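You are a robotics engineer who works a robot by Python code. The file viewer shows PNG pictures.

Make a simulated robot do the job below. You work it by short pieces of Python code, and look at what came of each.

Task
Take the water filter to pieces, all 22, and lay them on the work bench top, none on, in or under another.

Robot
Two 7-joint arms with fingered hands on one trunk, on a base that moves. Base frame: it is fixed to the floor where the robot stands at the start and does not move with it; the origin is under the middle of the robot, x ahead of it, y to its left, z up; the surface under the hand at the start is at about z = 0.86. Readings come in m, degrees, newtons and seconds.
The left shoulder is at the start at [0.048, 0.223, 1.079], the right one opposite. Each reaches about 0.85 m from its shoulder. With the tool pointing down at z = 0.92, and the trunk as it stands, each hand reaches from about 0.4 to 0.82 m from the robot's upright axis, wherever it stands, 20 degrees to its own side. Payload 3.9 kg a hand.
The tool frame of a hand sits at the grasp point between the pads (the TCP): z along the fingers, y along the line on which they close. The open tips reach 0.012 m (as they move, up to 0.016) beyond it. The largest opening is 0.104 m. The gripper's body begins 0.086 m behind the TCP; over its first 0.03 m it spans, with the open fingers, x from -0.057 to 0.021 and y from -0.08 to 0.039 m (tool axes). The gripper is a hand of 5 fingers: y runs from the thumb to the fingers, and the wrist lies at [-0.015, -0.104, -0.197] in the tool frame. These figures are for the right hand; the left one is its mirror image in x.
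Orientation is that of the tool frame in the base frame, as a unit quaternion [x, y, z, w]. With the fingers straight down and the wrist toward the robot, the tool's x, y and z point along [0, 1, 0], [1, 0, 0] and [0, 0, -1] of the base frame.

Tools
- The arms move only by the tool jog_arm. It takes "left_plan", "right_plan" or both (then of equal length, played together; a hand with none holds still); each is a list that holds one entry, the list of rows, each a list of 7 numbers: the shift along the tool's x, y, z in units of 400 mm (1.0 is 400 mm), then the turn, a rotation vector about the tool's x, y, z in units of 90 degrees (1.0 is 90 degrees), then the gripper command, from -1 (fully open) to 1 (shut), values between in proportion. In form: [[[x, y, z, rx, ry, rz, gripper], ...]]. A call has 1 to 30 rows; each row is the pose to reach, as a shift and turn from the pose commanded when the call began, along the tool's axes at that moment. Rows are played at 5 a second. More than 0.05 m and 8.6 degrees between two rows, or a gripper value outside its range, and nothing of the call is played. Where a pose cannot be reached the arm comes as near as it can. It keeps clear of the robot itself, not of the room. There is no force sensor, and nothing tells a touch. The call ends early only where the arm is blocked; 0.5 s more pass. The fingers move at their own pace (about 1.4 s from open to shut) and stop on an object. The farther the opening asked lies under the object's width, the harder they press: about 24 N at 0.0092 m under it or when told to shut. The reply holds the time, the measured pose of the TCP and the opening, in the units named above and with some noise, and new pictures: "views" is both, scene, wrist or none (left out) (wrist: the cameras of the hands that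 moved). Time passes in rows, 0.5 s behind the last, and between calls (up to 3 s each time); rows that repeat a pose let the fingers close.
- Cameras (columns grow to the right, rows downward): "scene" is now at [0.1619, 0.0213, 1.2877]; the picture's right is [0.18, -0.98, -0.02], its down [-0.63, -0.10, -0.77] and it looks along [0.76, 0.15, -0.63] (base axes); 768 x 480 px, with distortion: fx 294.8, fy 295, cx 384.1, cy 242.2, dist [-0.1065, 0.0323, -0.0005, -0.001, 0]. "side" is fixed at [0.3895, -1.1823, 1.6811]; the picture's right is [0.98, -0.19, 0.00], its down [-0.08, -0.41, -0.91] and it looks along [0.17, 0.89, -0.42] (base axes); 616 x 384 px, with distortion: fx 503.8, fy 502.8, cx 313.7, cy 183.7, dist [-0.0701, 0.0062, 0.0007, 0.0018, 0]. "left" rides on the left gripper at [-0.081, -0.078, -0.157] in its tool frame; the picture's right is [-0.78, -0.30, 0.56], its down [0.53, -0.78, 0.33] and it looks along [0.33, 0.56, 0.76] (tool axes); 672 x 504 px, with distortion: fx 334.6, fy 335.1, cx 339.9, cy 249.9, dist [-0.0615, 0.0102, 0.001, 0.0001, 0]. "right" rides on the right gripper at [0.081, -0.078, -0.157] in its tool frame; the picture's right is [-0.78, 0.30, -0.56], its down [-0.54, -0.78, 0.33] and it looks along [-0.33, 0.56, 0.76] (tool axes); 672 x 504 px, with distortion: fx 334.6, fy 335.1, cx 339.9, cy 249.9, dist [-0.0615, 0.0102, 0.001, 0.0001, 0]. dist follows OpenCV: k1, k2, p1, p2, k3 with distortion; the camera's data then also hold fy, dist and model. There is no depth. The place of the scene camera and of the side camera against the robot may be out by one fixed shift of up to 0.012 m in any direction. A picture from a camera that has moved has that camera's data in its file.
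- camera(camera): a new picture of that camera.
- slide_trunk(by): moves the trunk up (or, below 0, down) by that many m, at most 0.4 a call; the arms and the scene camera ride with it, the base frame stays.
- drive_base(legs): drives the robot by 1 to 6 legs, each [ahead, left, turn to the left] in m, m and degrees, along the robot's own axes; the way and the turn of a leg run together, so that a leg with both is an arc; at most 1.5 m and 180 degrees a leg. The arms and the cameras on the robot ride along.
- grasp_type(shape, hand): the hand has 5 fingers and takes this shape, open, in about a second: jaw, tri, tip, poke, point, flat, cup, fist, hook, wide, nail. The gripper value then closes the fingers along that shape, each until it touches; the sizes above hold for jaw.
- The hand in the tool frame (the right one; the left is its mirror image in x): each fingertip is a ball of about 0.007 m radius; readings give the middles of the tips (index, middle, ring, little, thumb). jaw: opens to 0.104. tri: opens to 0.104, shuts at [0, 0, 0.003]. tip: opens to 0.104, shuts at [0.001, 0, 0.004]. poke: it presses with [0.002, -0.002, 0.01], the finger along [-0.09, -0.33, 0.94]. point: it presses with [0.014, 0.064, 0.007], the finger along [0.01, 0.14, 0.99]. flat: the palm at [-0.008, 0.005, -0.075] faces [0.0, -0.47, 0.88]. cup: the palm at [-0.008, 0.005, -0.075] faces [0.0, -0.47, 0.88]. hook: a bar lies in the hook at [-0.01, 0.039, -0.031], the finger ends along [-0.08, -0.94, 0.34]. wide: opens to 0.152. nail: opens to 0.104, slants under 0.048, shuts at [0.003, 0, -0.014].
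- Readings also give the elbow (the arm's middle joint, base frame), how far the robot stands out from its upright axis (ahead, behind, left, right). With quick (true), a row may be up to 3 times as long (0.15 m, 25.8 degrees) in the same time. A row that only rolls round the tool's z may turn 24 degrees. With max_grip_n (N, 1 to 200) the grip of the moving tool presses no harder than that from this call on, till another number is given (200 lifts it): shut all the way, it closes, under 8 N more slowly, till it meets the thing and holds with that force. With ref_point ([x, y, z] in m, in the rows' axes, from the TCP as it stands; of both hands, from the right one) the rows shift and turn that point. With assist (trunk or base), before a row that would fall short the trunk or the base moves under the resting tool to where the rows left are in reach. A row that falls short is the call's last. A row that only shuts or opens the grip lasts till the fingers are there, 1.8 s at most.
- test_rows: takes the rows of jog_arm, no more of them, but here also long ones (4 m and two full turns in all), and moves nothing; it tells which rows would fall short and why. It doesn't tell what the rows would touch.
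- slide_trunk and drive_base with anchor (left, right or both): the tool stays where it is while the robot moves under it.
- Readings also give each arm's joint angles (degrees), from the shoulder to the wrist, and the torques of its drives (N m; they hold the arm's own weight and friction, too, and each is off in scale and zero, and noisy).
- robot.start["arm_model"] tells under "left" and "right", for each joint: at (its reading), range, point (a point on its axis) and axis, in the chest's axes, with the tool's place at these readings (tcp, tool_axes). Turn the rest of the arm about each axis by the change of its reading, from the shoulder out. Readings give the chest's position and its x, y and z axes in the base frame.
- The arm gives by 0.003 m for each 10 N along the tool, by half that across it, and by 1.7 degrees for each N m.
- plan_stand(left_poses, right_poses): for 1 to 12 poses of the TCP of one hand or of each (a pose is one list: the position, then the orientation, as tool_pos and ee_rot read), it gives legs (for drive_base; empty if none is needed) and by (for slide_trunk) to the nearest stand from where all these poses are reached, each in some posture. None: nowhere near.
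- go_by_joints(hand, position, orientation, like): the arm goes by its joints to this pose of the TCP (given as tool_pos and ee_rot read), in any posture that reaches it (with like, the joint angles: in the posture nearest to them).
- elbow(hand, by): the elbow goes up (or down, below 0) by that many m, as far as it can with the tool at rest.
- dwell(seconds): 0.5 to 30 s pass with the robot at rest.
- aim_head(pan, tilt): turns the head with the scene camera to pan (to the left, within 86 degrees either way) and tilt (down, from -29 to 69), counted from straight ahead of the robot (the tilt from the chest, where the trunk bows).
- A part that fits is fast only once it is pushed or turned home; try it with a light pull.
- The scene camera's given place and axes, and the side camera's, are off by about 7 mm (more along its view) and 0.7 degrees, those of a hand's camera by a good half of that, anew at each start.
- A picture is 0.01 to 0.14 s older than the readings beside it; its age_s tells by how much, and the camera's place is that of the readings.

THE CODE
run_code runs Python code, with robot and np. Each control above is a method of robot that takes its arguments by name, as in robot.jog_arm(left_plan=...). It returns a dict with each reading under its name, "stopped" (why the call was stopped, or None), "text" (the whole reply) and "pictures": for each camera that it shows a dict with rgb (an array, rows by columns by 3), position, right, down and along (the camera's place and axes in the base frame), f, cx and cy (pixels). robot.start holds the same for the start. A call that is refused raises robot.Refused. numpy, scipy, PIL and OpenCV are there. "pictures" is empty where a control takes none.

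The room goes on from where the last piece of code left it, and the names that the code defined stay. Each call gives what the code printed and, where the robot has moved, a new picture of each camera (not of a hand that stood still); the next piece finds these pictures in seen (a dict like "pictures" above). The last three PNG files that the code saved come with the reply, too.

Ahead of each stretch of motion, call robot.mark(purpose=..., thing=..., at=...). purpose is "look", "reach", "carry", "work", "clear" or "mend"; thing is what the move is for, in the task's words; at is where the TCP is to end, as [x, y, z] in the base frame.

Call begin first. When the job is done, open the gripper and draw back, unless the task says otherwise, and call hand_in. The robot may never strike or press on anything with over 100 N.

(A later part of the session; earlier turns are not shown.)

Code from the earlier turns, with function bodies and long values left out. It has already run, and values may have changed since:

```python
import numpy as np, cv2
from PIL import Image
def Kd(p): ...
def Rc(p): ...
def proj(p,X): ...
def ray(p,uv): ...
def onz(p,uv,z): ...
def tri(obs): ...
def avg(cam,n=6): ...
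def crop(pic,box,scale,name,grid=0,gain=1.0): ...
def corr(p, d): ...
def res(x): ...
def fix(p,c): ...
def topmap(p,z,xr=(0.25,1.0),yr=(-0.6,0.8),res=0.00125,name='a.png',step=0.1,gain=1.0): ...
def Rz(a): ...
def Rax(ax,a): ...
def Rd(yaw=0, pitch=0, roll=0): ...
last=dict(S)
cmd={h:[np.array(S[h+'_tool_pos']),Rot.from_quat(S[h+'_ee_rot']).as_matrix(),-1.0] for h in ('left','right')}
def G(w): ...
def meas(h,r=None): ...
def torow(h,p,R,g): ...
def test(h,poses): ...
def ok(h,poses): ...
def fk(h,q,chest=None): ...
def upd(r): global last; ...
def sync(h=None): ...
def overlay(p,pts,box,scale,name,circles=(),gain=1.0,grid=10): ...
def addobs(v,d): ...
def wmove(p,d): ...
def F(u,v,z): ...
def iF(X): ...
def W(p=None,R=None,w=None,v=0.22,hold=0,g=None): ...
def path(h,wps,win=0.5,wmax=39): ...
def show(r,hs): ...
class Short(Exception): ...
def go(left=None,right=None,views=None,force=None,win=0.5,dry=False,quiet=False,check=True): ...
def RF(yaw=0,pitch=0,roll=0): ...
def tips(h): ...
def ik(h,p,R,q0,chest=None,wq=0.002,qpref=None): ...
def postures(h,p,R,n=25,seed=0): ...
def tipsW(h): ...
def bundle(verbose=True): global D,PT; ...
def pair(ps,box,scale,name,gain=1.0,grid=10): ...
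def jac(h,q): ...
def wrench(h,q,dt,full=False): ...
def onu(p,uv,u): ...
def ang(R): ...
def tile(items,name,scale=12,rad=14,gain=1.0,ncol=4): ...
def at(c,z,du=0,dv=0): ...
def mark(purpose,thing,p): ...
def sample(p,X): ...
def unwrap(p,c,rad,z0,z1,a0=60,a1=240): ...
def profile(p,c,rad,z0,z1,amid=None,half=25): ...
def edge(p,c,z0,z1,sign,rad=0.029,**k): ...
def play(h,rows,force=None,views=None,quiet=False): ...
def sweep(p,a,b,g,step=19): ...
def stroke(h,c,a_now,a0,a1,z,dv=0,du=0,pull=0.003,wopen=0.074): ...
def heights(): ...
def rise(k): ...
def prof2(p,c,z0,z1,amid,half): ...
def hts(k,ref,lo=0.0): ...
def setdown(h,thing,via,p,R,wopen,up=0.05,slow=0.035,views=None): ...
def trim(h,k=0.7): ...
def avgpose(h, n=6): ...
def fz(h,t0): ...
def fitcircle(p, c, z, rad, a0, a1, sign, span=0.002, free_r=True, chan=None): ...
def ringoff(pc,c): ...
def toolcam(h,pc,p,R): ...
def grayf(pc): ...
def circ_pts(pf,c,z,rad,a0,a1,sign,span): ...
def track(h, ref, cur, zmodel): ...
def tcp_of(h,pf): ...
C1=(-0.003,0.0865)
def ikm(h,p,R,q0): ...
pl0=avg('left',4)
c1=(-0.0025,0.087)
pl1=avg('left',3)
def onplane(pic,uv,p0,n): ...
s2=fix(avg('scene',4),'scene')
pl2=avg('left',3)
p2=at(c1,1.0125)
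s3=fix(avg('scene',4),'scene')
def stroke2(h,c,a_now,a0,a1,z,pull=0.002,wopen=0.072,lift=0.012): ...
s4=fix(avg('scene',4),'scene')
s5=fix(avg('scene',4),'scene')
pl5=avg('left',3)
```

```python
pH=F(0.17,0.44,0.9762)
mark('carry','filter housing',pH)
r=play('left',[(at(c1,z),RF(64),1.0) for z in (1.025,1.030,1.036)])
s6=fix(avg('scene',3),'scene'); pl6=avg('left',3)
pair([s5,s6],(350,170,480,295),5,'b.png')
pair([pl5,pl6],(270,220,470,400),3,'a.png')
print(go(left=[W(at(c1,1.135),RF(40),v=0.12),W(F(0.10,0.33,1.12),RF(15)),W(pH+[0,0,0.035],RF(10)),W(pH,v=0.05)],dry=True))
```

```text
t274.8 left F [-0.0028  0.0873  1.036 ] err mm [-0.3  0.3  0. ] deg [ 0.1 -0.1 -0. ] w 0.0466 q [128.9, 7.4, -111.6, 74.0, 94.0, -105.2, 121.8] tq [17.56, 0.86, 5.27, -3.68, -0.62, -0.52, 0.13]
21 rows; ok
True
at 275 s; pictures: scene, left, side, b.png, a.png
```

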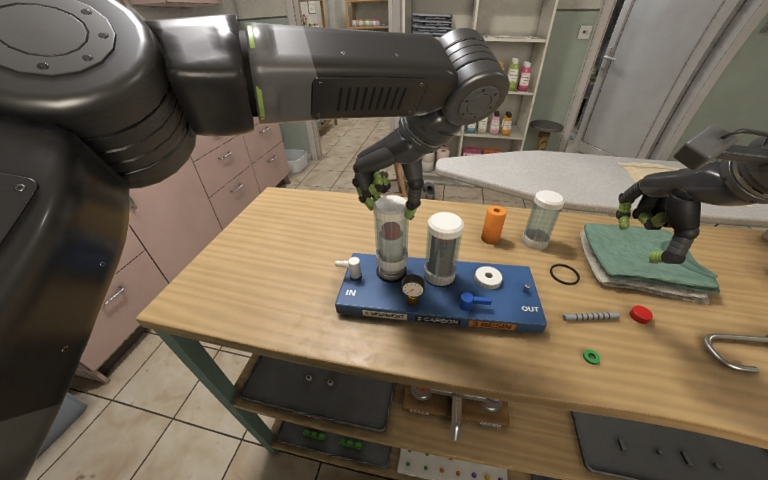

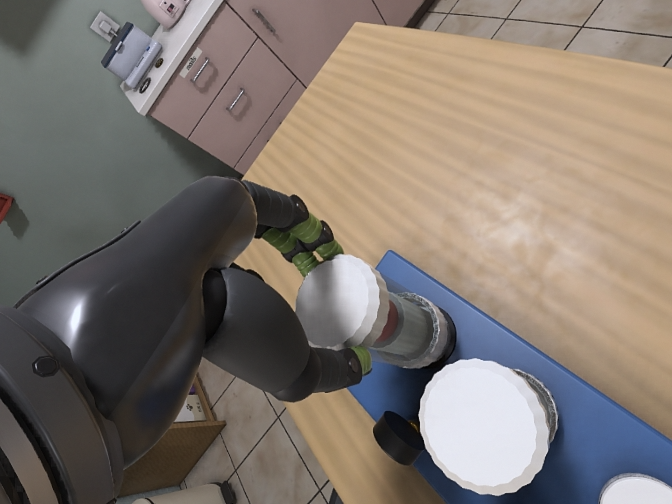

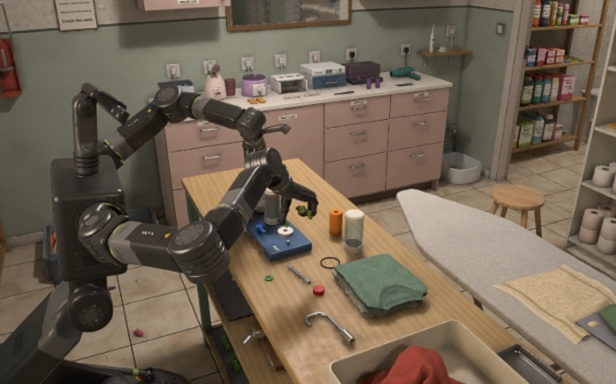

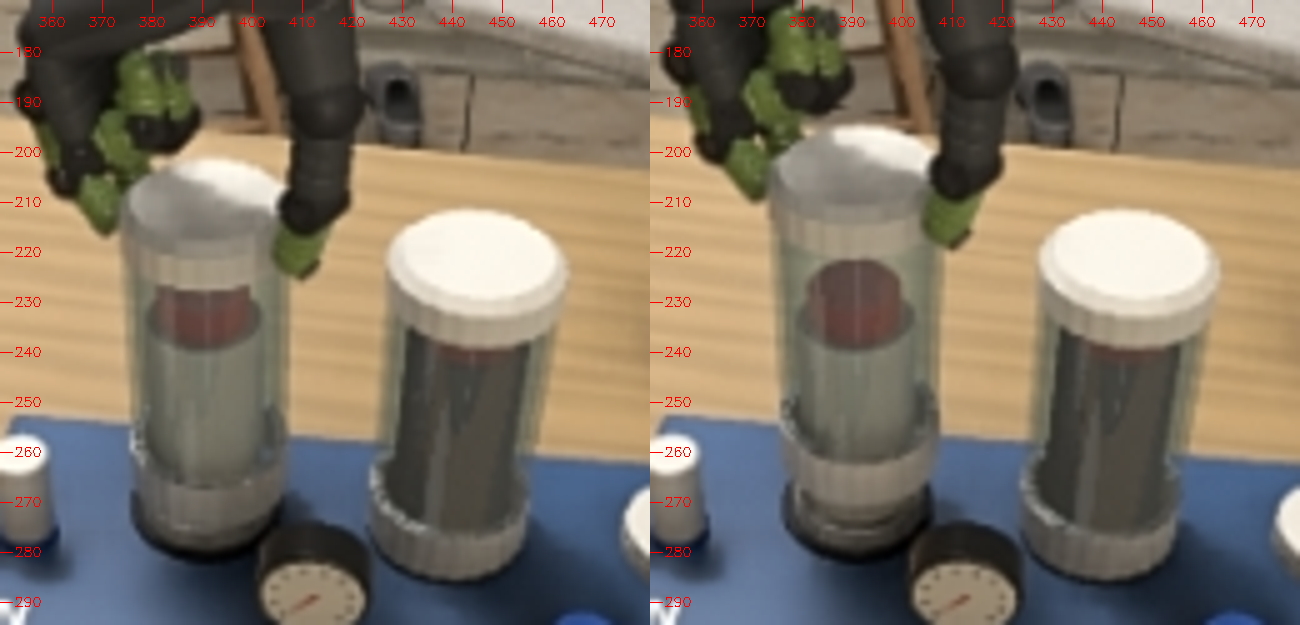

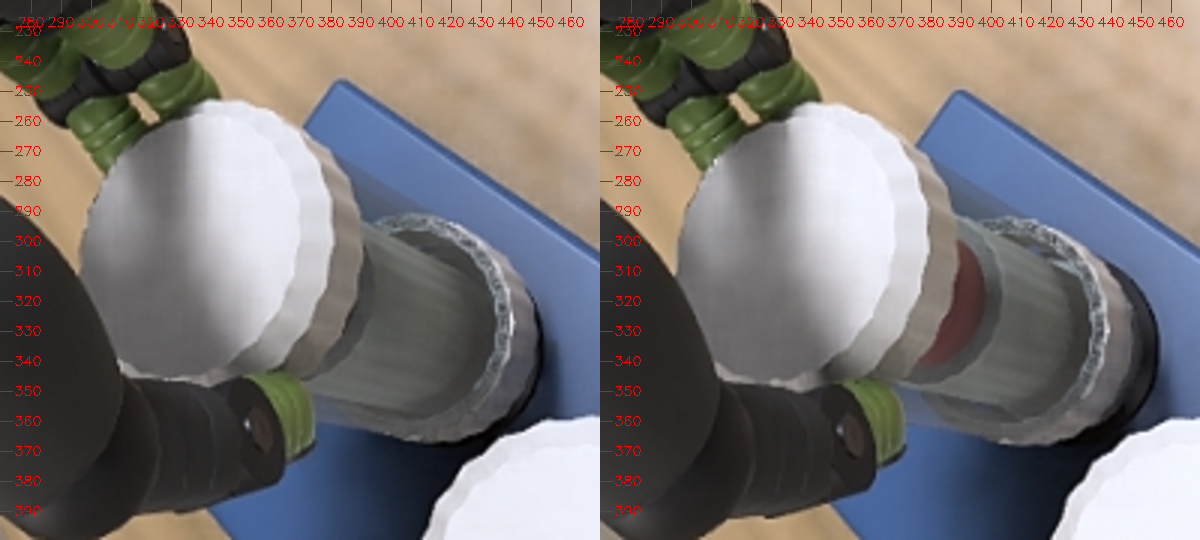

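```python
pH=F(0.17,0.44,0.977)
r=go(left=[W(at(c1,1.14),RF(42),v=0.12),W(F(0.10,0.33,1.12),RF(15)),W(pH+[0,0,0.035],RF(10)),W(pH,v=0.05)])
s7=fix(avg('scene',3),'scene'); pl7=avg('left',3)
pair([pl6,pl7],(270,220,470,400),3,'a.png')
```

```text
t279.9 left F [0.1697 0.4409 0.9761] err mm [-0.3  0.9 -0.9] deg [-0.1  0.1 -0. ] w 0.0466 q [108.3, 37.3, -99.4, 35.3, 90.8, -59.6, 10.9] tq [21.03, -1.67, 4.44, -0.21, -0.21, 0.82, 0.15]
at 280 s; pictures: scene, left, side, a.png
```

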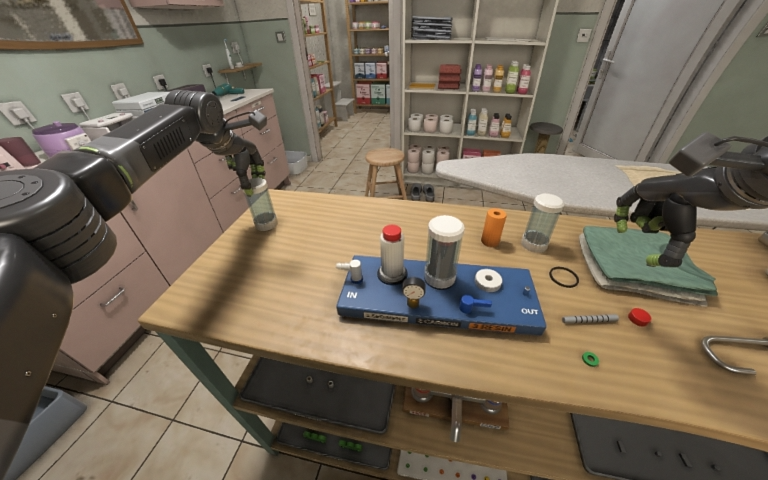

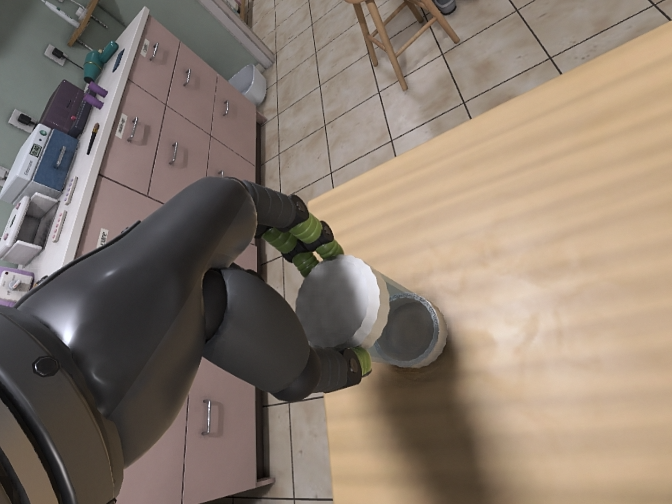

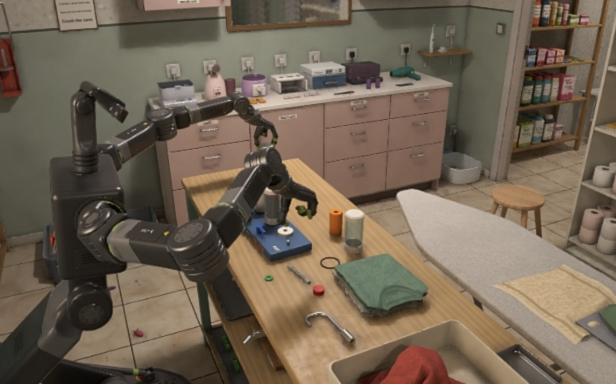

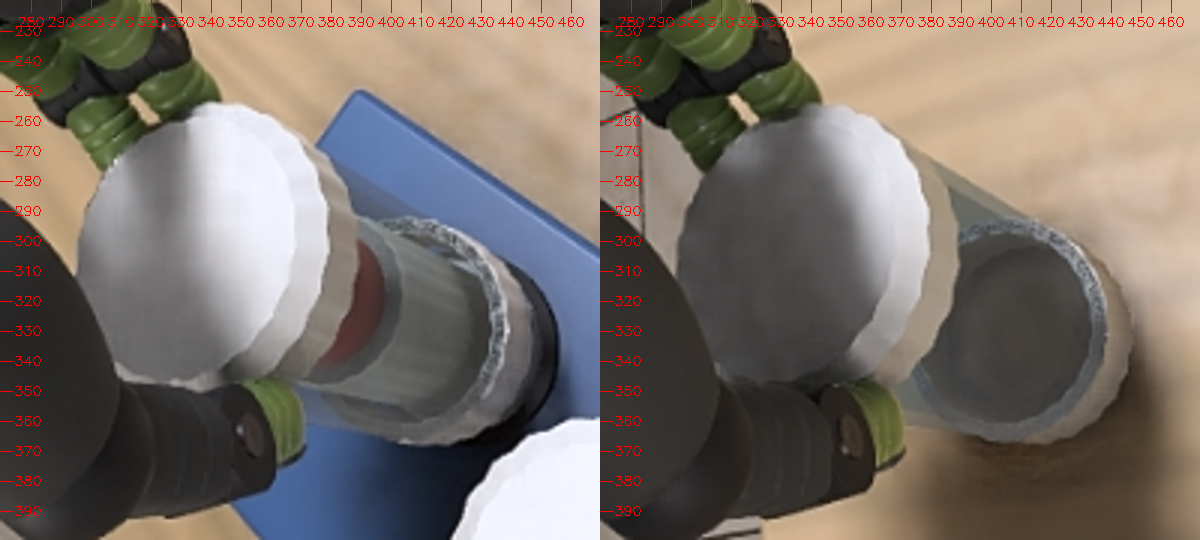

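```python
mark('clear','filter housing',pH+[0,0,0.05])
q=pH-[0,0,0.0015]
play('left',[(q,RF(10),1.0),(q,RF(10),G(0.076)),(q,RF(10),G(0.076)),(q,RF(10),G(0.076))],quiet=True)
mark('reach','red cap',at(c1,0.9935))
r=go(left=[W(pH+[0,0,0.05],RF(10),v=0.15),W(F(0.09,0.27,1.05),RF(0),w=0.052),W(at(c1,1.03),RF(-10)),W(at(c1,0.9935),v=0.08)])
s8=fix(avg('scene',3),'scene'); pl8=avg('left',3)
overlay(s8,list(tipsW('left')),(340,170,480,290),7,'b.png',circles=[(at(C1,0.994),0.0155)])
crop(pl8,(260,220,440,400),5,'a.png',10,1.2)
```

```text
t286.2 left F [-0.0031  0.0877  0.9935] err mm [-0.6  0.7  0. ] deg [-0.2  0.1  0.2] w 0.0513 q [124.5, 31.9, -106.4, 100.0, 79.5, -65.9, 64.6] tq [15.86, -0.91, 6.85, -2.44, -0.56, 0.39, -0.01]
at 286 s; pictures: scene, left, side, b.png, a.png
```

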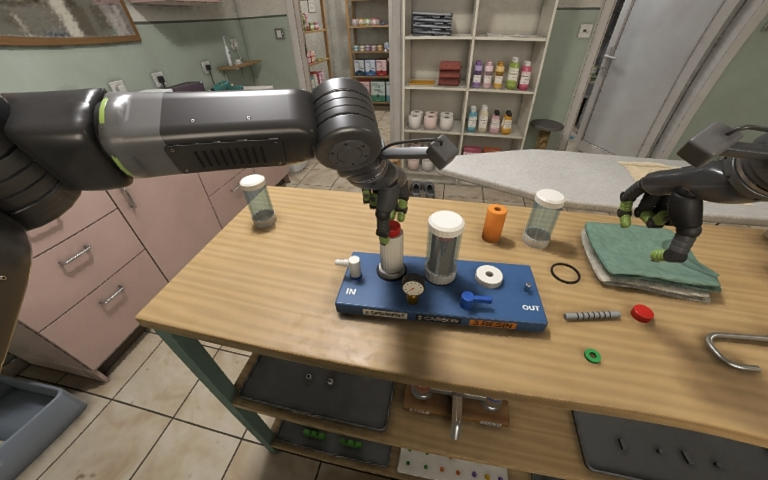

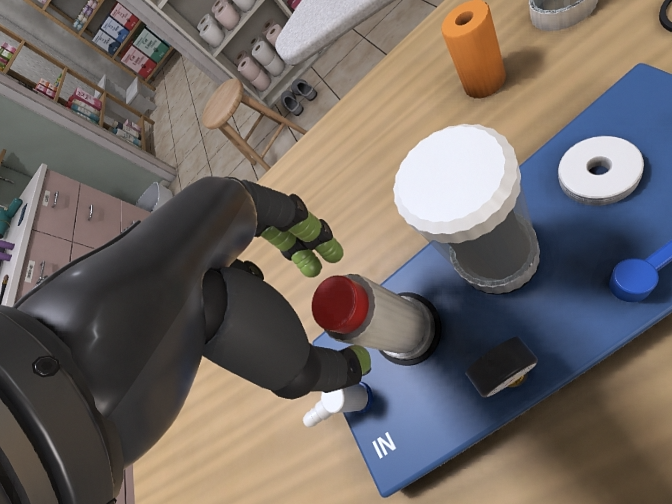

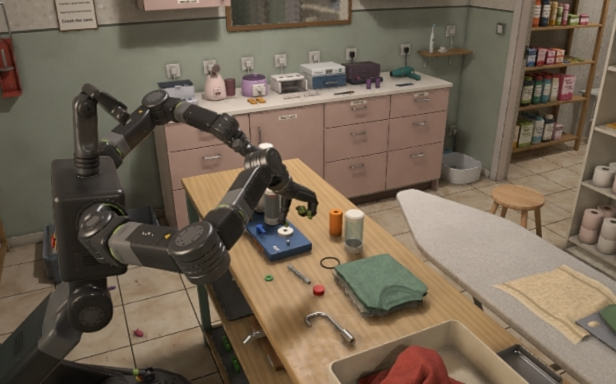

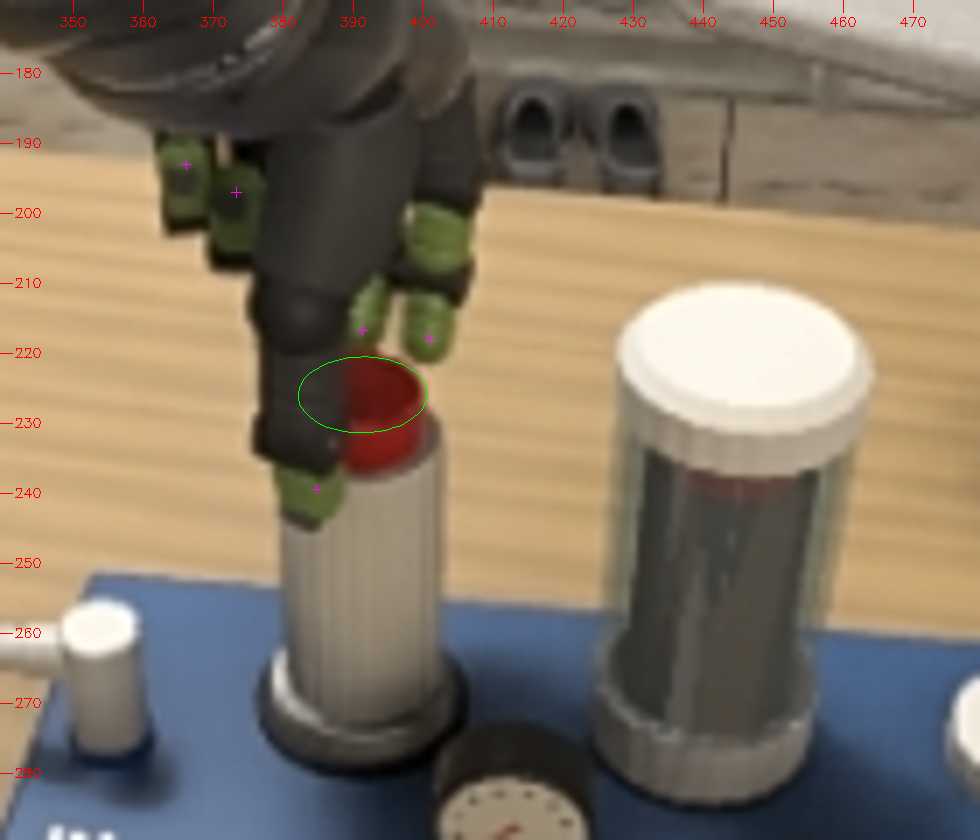

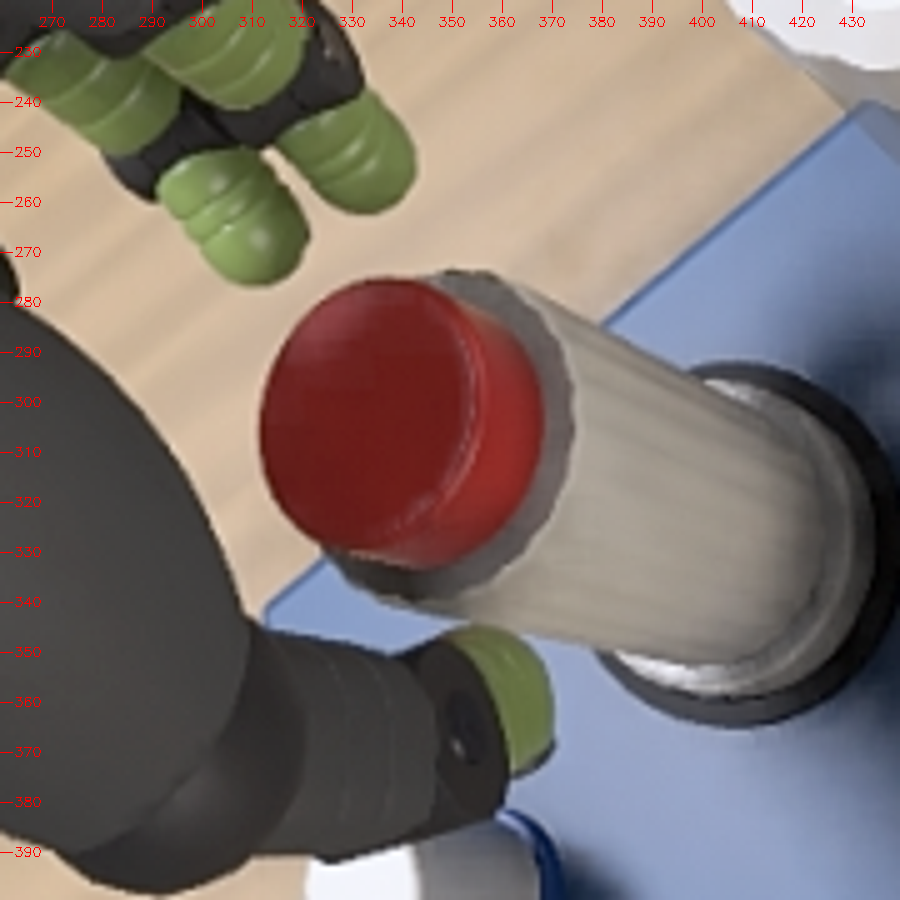

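```python
r=play('left',[(at(c1,0.9935),RF(-10),1.0)],force=16)
pC=F(0.05,0.44,0.8715)
mark('carry','red cap',pC)
r=go(left=[W(at(c1,1.005),v=0.04),W(at(c1,1.03),v=0.12)])
s9=fix(avg('scene',3),'scene'); pl9=avg('left',3)
pair([pl8,pl9],(270,220,450,400),4,'a.png')
```

```text
t287.9 left F [-0.0032  0.0875  0.9934] err mm [-0.7  0.5 -0.1] deg [-0.2  0.1  0.2] w 0.0231 q [124.5, 31.9, -106.5, 100.0, 79.5, -65.9, 64.6] tq [16.17, -1.49, 6.88, -1.99, -0.53, 0.29, 0.02]
t289.3 left F [-0.0023  0.0861  1.0304] err mm [ 0.2 -0.9  0.4] deg [-0.2  0.1  0.2] w 0.0227 q [126.9, 31.3, -103.7, 97.2, 83.5, -69.1, 61.0] tq [16.66, -2.09, 6.93, -2.46, -0.61, 0.25, 0.04]
at 289 s; pictures: scene, left, side, a.png
```

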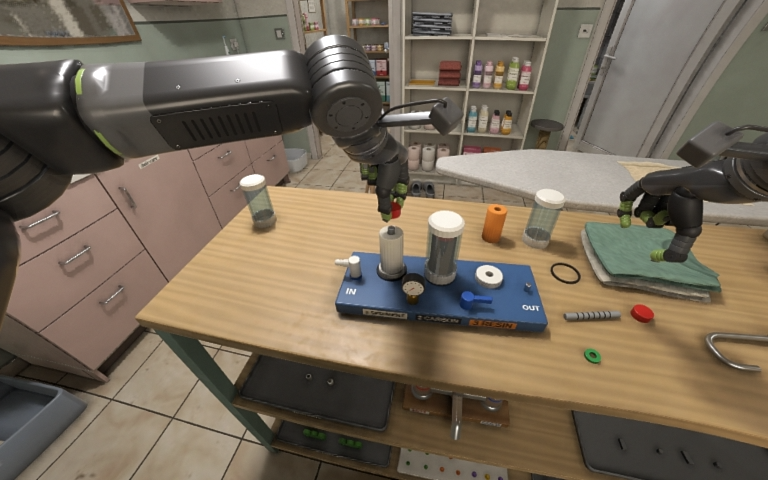

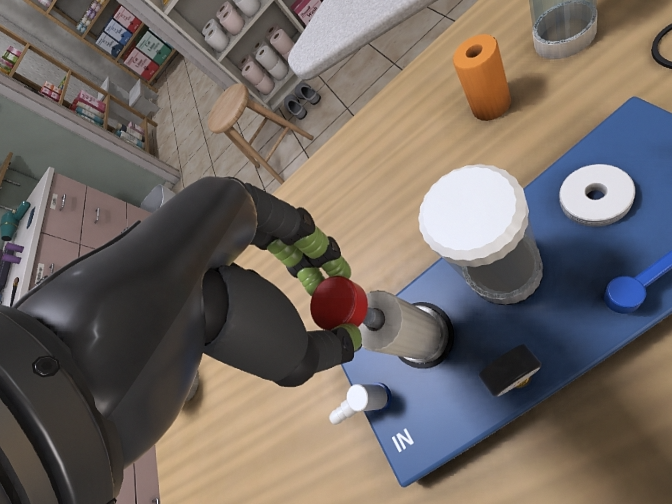

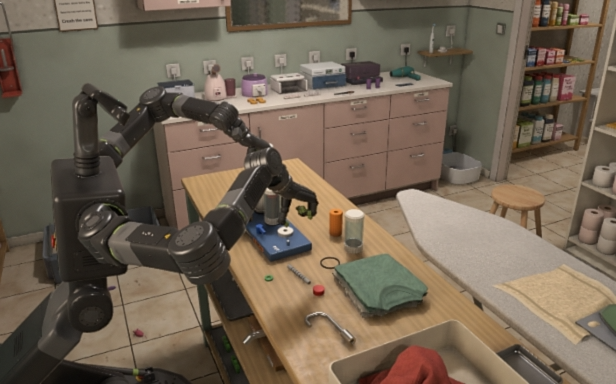

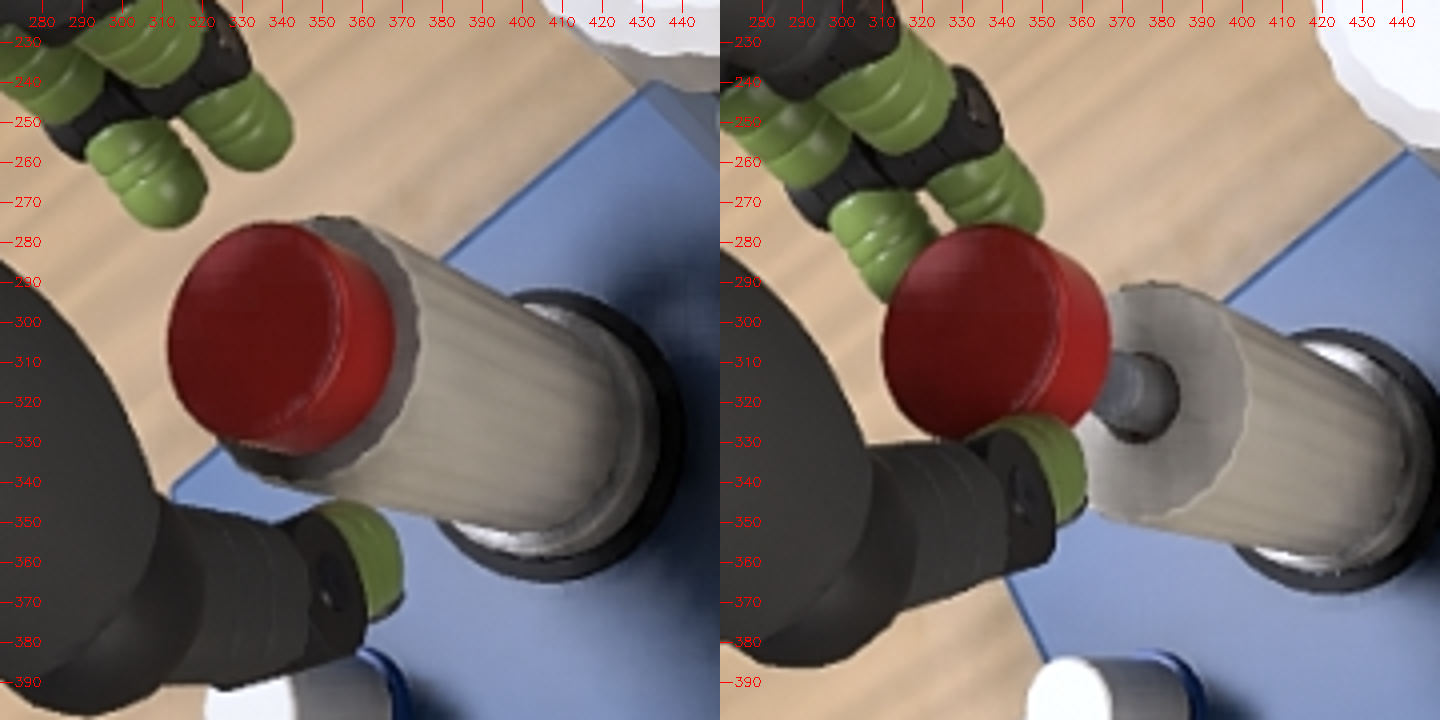

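```python
r=go(left=[W(F(0.02,0.22,1.02),RF(0)),W(pC+[0,0,0.035],RF(5)),W(pC,v=0.05)])
pl10=avg('left',2)
mark('clear','red cap',pC+[0,0,0.05])
play('left',[(pC,RF(5),G(0.046))]*3,quiet=True)
mark('reach','filter cartridge',at(c1,0.970))
r=go(left=[W(pC+[0,0,0.05],v=0.15),W(F(0.015,0.20,1.03),RF(-5),w=0.062),W(at(c1,1.02),RF(-10)),W(at(c1,0.970),v=0.10)])
s11=fix(avg('scene',3),'scene'); pl11=avg('left',3)
pair([pl10,pl11],(270,220,450,400),4,'a.png')
```

```text
t292.6 left F [0.0505 0.4411 0.8728] err mm [0.5 1.1 1.3] deg [-0.1  0.1 -0.3] w 0.0217 q [112.5, 64.3, -115.0, 83.0, 79.0, -46.9, 32.1] tq [12.41, -4.54, 6.51, -0.48, -0.2, 0.57, 0.1]
t298.4 left F [-0.0028  0.0874  0.9721] err mm [-0.3  0.4  2.1] deg [ 0.2  0.1 -0.1] w 0.0594 q [121.9, 31.9, -107.8, 101.3, 75.9, -64.2, 66.7] tq [15.74, -0.9, 7.13, -1.81, -0.59, 0.31, 0.0]
at 298 s; pictures: scene, left, side, a.png
```

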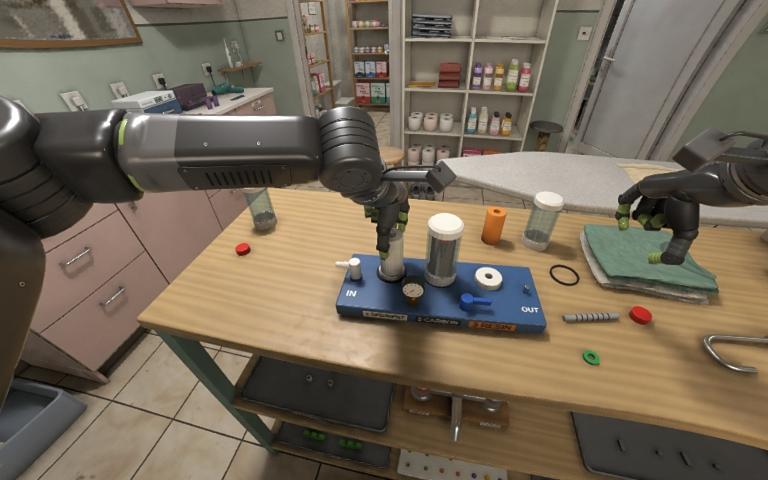

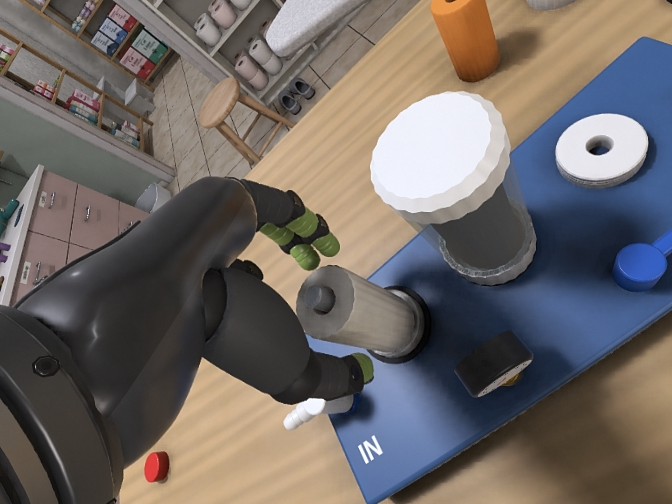

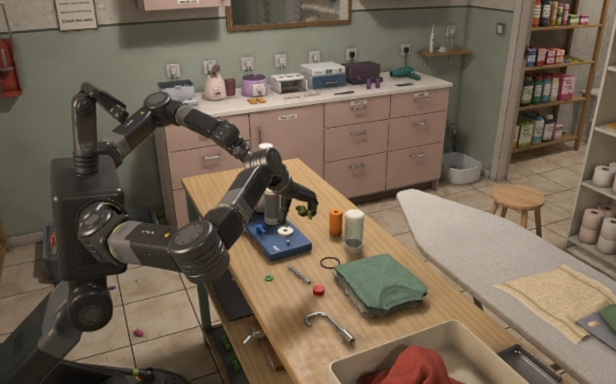

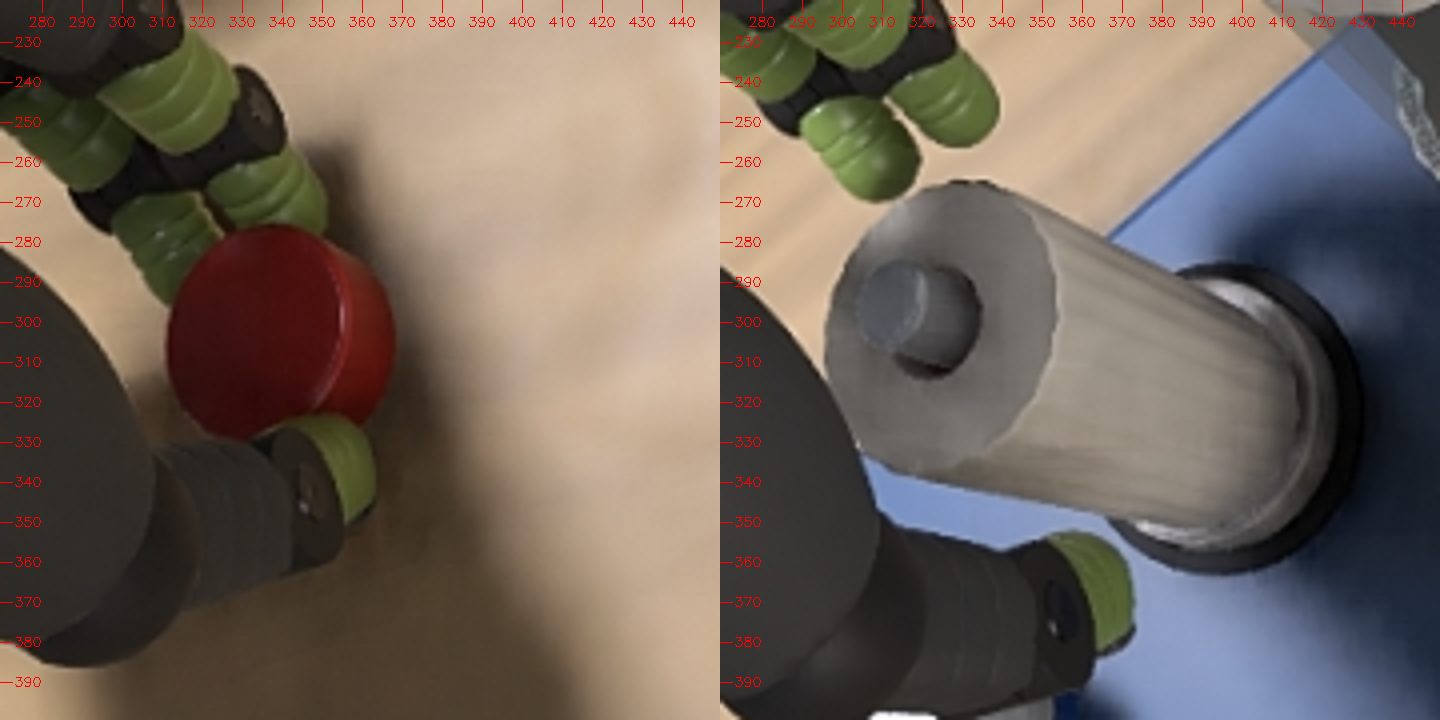

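```python
r=play('left',[(at(c1,0.970),RF(-10),1.0)],force=12)
pK=F(0.17,0.33,0.9285)
mark('carry','filter cartridge',pK)
r=go(left=[W(at(c1,0.98),v=0.05),W(at(c1,1.08),v=0.12)])
s12=fix(avg('scene',3),'scene'); pl12=avg('left',3)
pair([pl11,pl12],(270,220,490,400),3,'a.png')
crop(s12,(340,170,480,290),6,'b.png')
```

```text
t299.9 left F [-0.0028  0.0877  0.9721] err mm [-0.3  0.7  2.1] deg [ 0.2  0.1 -0.1] w 0.0369 q [121.9, 31.9, -107.8, 101.3, 75.9, -64.2, 66.7] tq [16.12, -1.31, 7.01, -1.35, -0.65, 0.22, 0.12]
t301.9 left F [-0.0015  0.0856  1.0806] err mm [ 1.  -1.4  0.6] deg [ 0.2  0.1 -0.1] w 0.0336 q [129.8, 29.8, -100.7, 92.3, 88.2, -73.1, 56.1] tq [16.79, -1.67, 6.8, -2.78, -0.5, 0.4, 0.04]
at 302 s; pictures: scene, left, side, a.png, b.png
```

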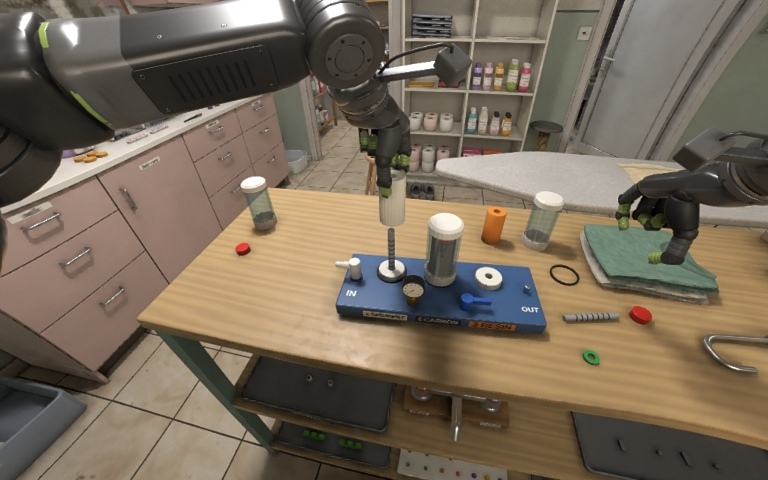

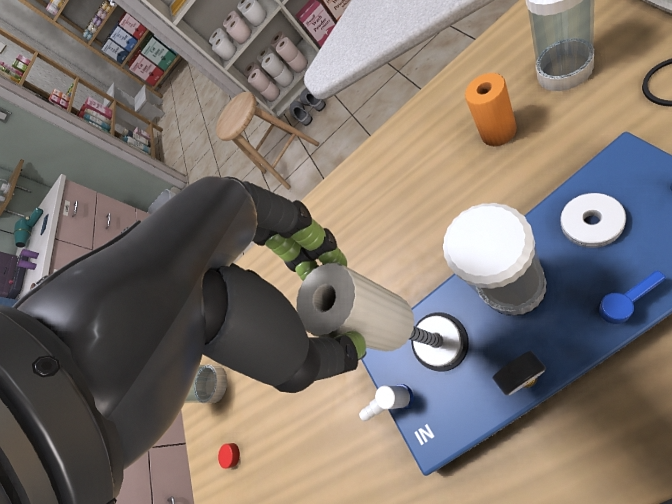

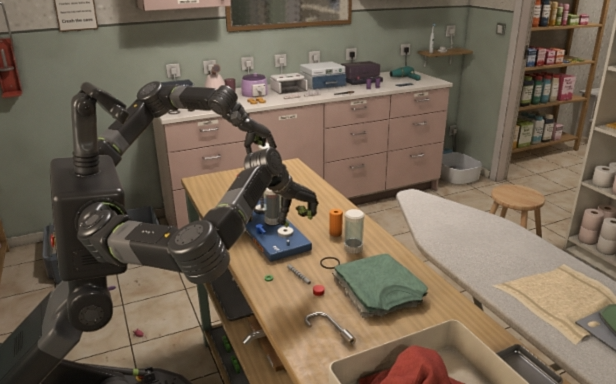

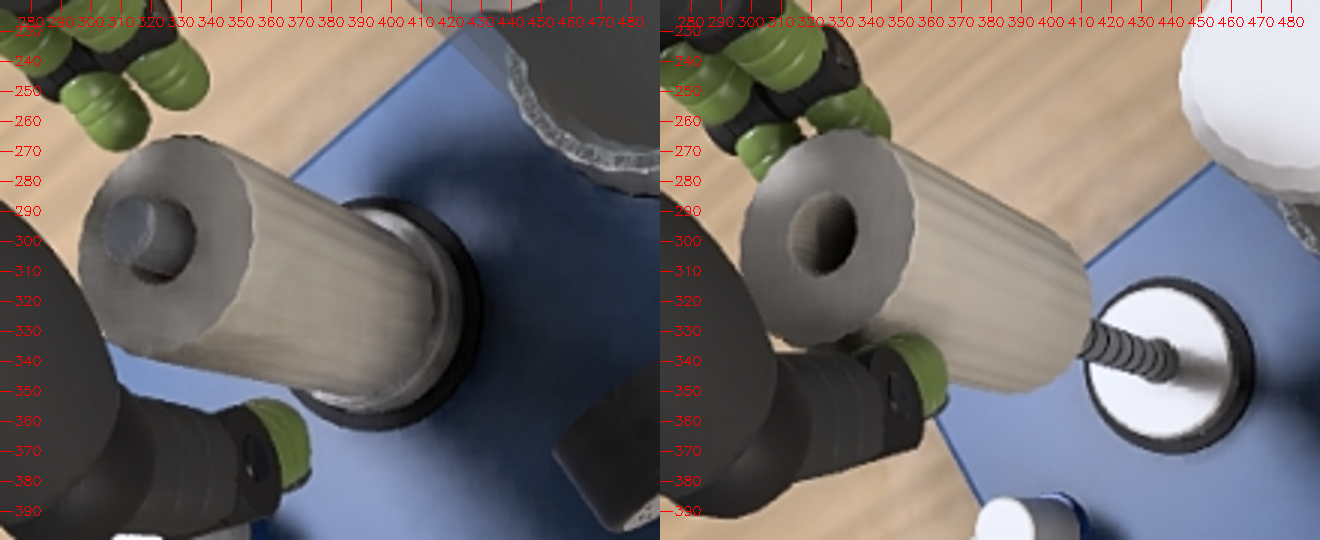

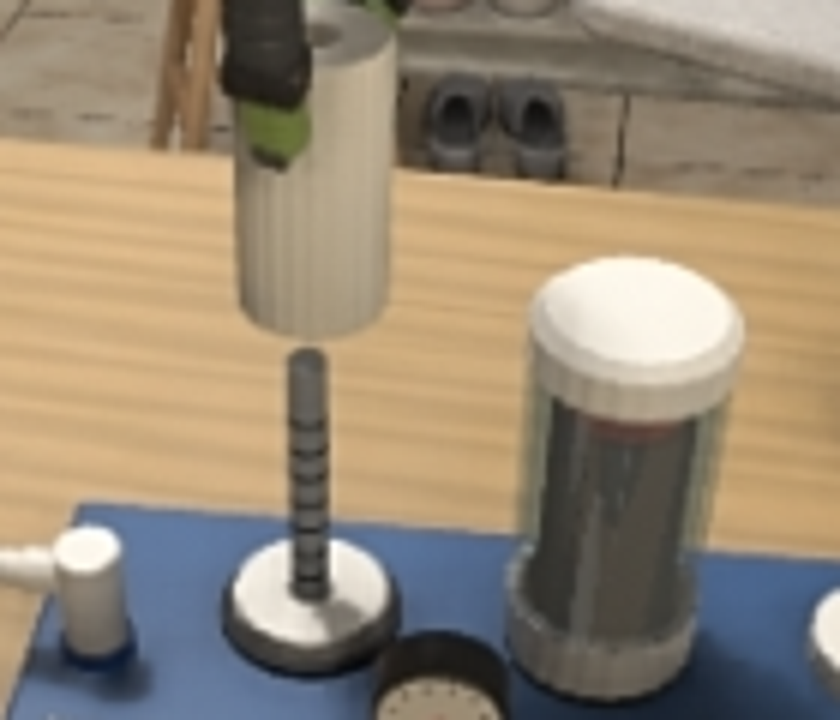

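```python
P0=fix(pl0,'left'); P1=fix(pl1,'left'); P9=fix(pl9,'left'); P12=fix(pl12,'left'); P8=fix(pl8,'left')
Xe=F(-0.024,0.152,0.931)
ims=[]
for p in (P0,P1,P9,P12,s12):
    uv=proj(p,Xe)[0]; b=(int(uv[0])-32,int(uv[1])-25,int(uv[0])+48,int(uv[1])+55) if p is not s12 else (int(uv[0])-22,int(uv[1])-12,int(uv[0])+18,int(uv[1])+28)
    overlay(p,[Xe,F(-0.024,0.187,0.921)],b,5 if p is not s12 else 10,'a.png',circles=[(Xe,0.0095),(F(-0.024,0.152,0.895),0.0115)],gain=1.0); ims.append(np.array(Image.open('a.png')))
ims.append(np.zeros_like(ims[0]))
Image.fromarray(np.concatenate([np.concatenate(ims[:3],1),np.concatenate(ims[3:],1)],0)).save('a.png')
```

```text
at 302 s; pictures: a.png
```

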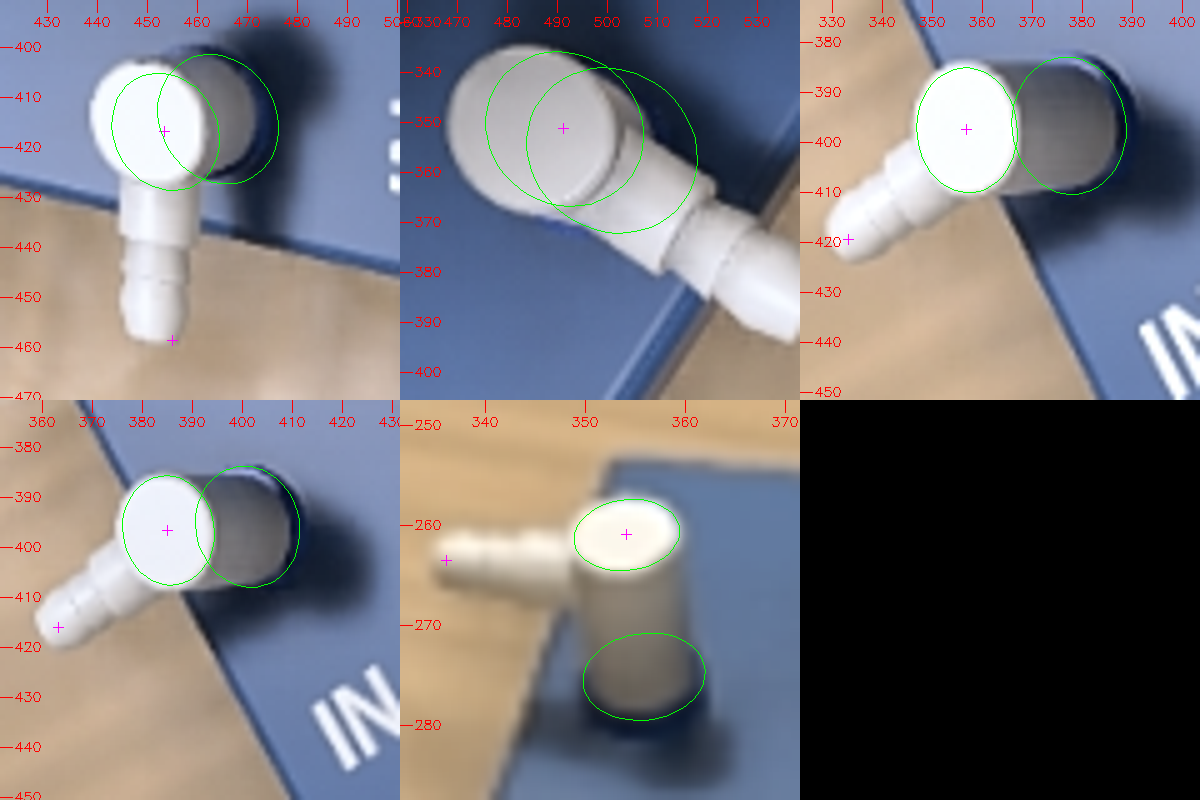

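```python
pK=F(0.17,0.33,0.9288)
r=go(left=[W(F(0.10,0.25,1.06),RF(-3)),W(pK+[0,0,0.035],RF(0)),W(pK,v=0.05)])
pl13=avg('left',2)
pair([pl12,pl13],(270,220,490,400),3,'b.png')
```

```text
t305.7 left F [0.1697 0.33   0.9302] err mm [-0.3 -0.   1.4] deg [ 0.1 -0.2  0. ] w 0.034 q [106.6, 36.3, -104.4, 51.7, 89.4, -52.7, 20.3] tq [18.22, -1.4, 4.86, 0.0, -0.12, 0.42, 0.09]
at 306 s; pictures: scene, left, side, b.png
```

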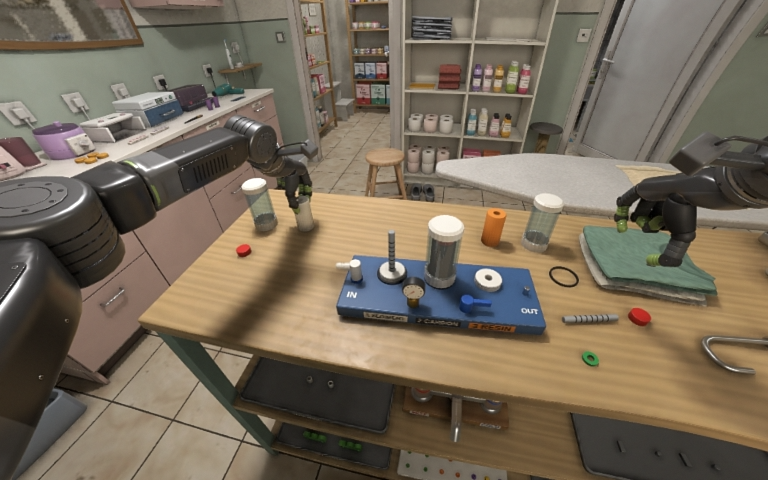

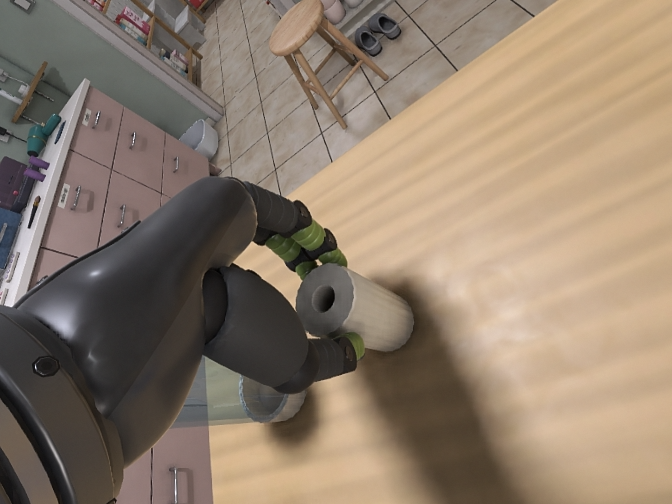

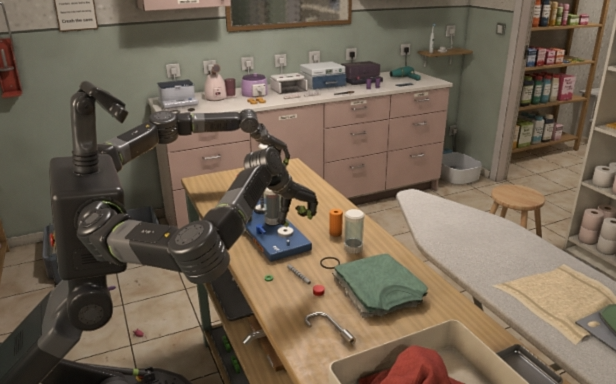

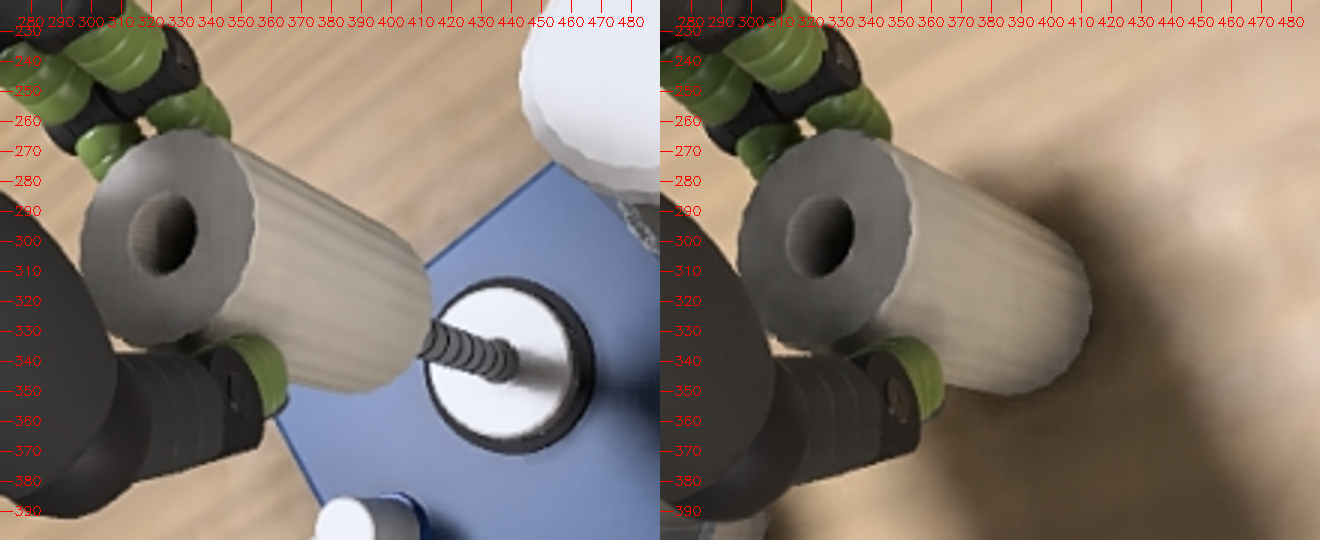

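```python
mark('clear','filter cartridge',pK+[0,0,0.05])
q=pK-[0,0,0.0005]
play('left',[(q,RF(0),G(0.06))]*3,quiet=True)
cE=(-0.0232,0.152)
mark('reach','inlet elbow',at(cE,0.919))
r=go(left=[W(pK+[0,0,0.05],v=0.15),W(F(0.0,0.19,0.985),RF(0),w=0.042),W(at(cE,0.96)),W(at(cE,0.919),v=0.09)])
s14=fix(avg('scene',3),'scene'); pl14=avg('left',3)
crop(pl14,(260,220,440,400),5,'a.png',10,1.2)
overlay(s14,list(tipsW('left')),(310,200,420,300),8,'b.png',circles=[(at(cE,0.931),0.01)])
```

```text
t311.2 left F [-0.0229  0.15    0.9197] err mm [ 0.3 -2.   0.7] deg [ 0.1  0.1 -0.1] w 0.0413 q [118.5, 40.9, -111.1, 111.1, 65.7, -67.3, 79.2] tq [15.46, -1.18, 6.98, -1.36, -0.63, 0.15, 0.04]
at 311 s; pictures: scene, left, side, a.png, b.png
```

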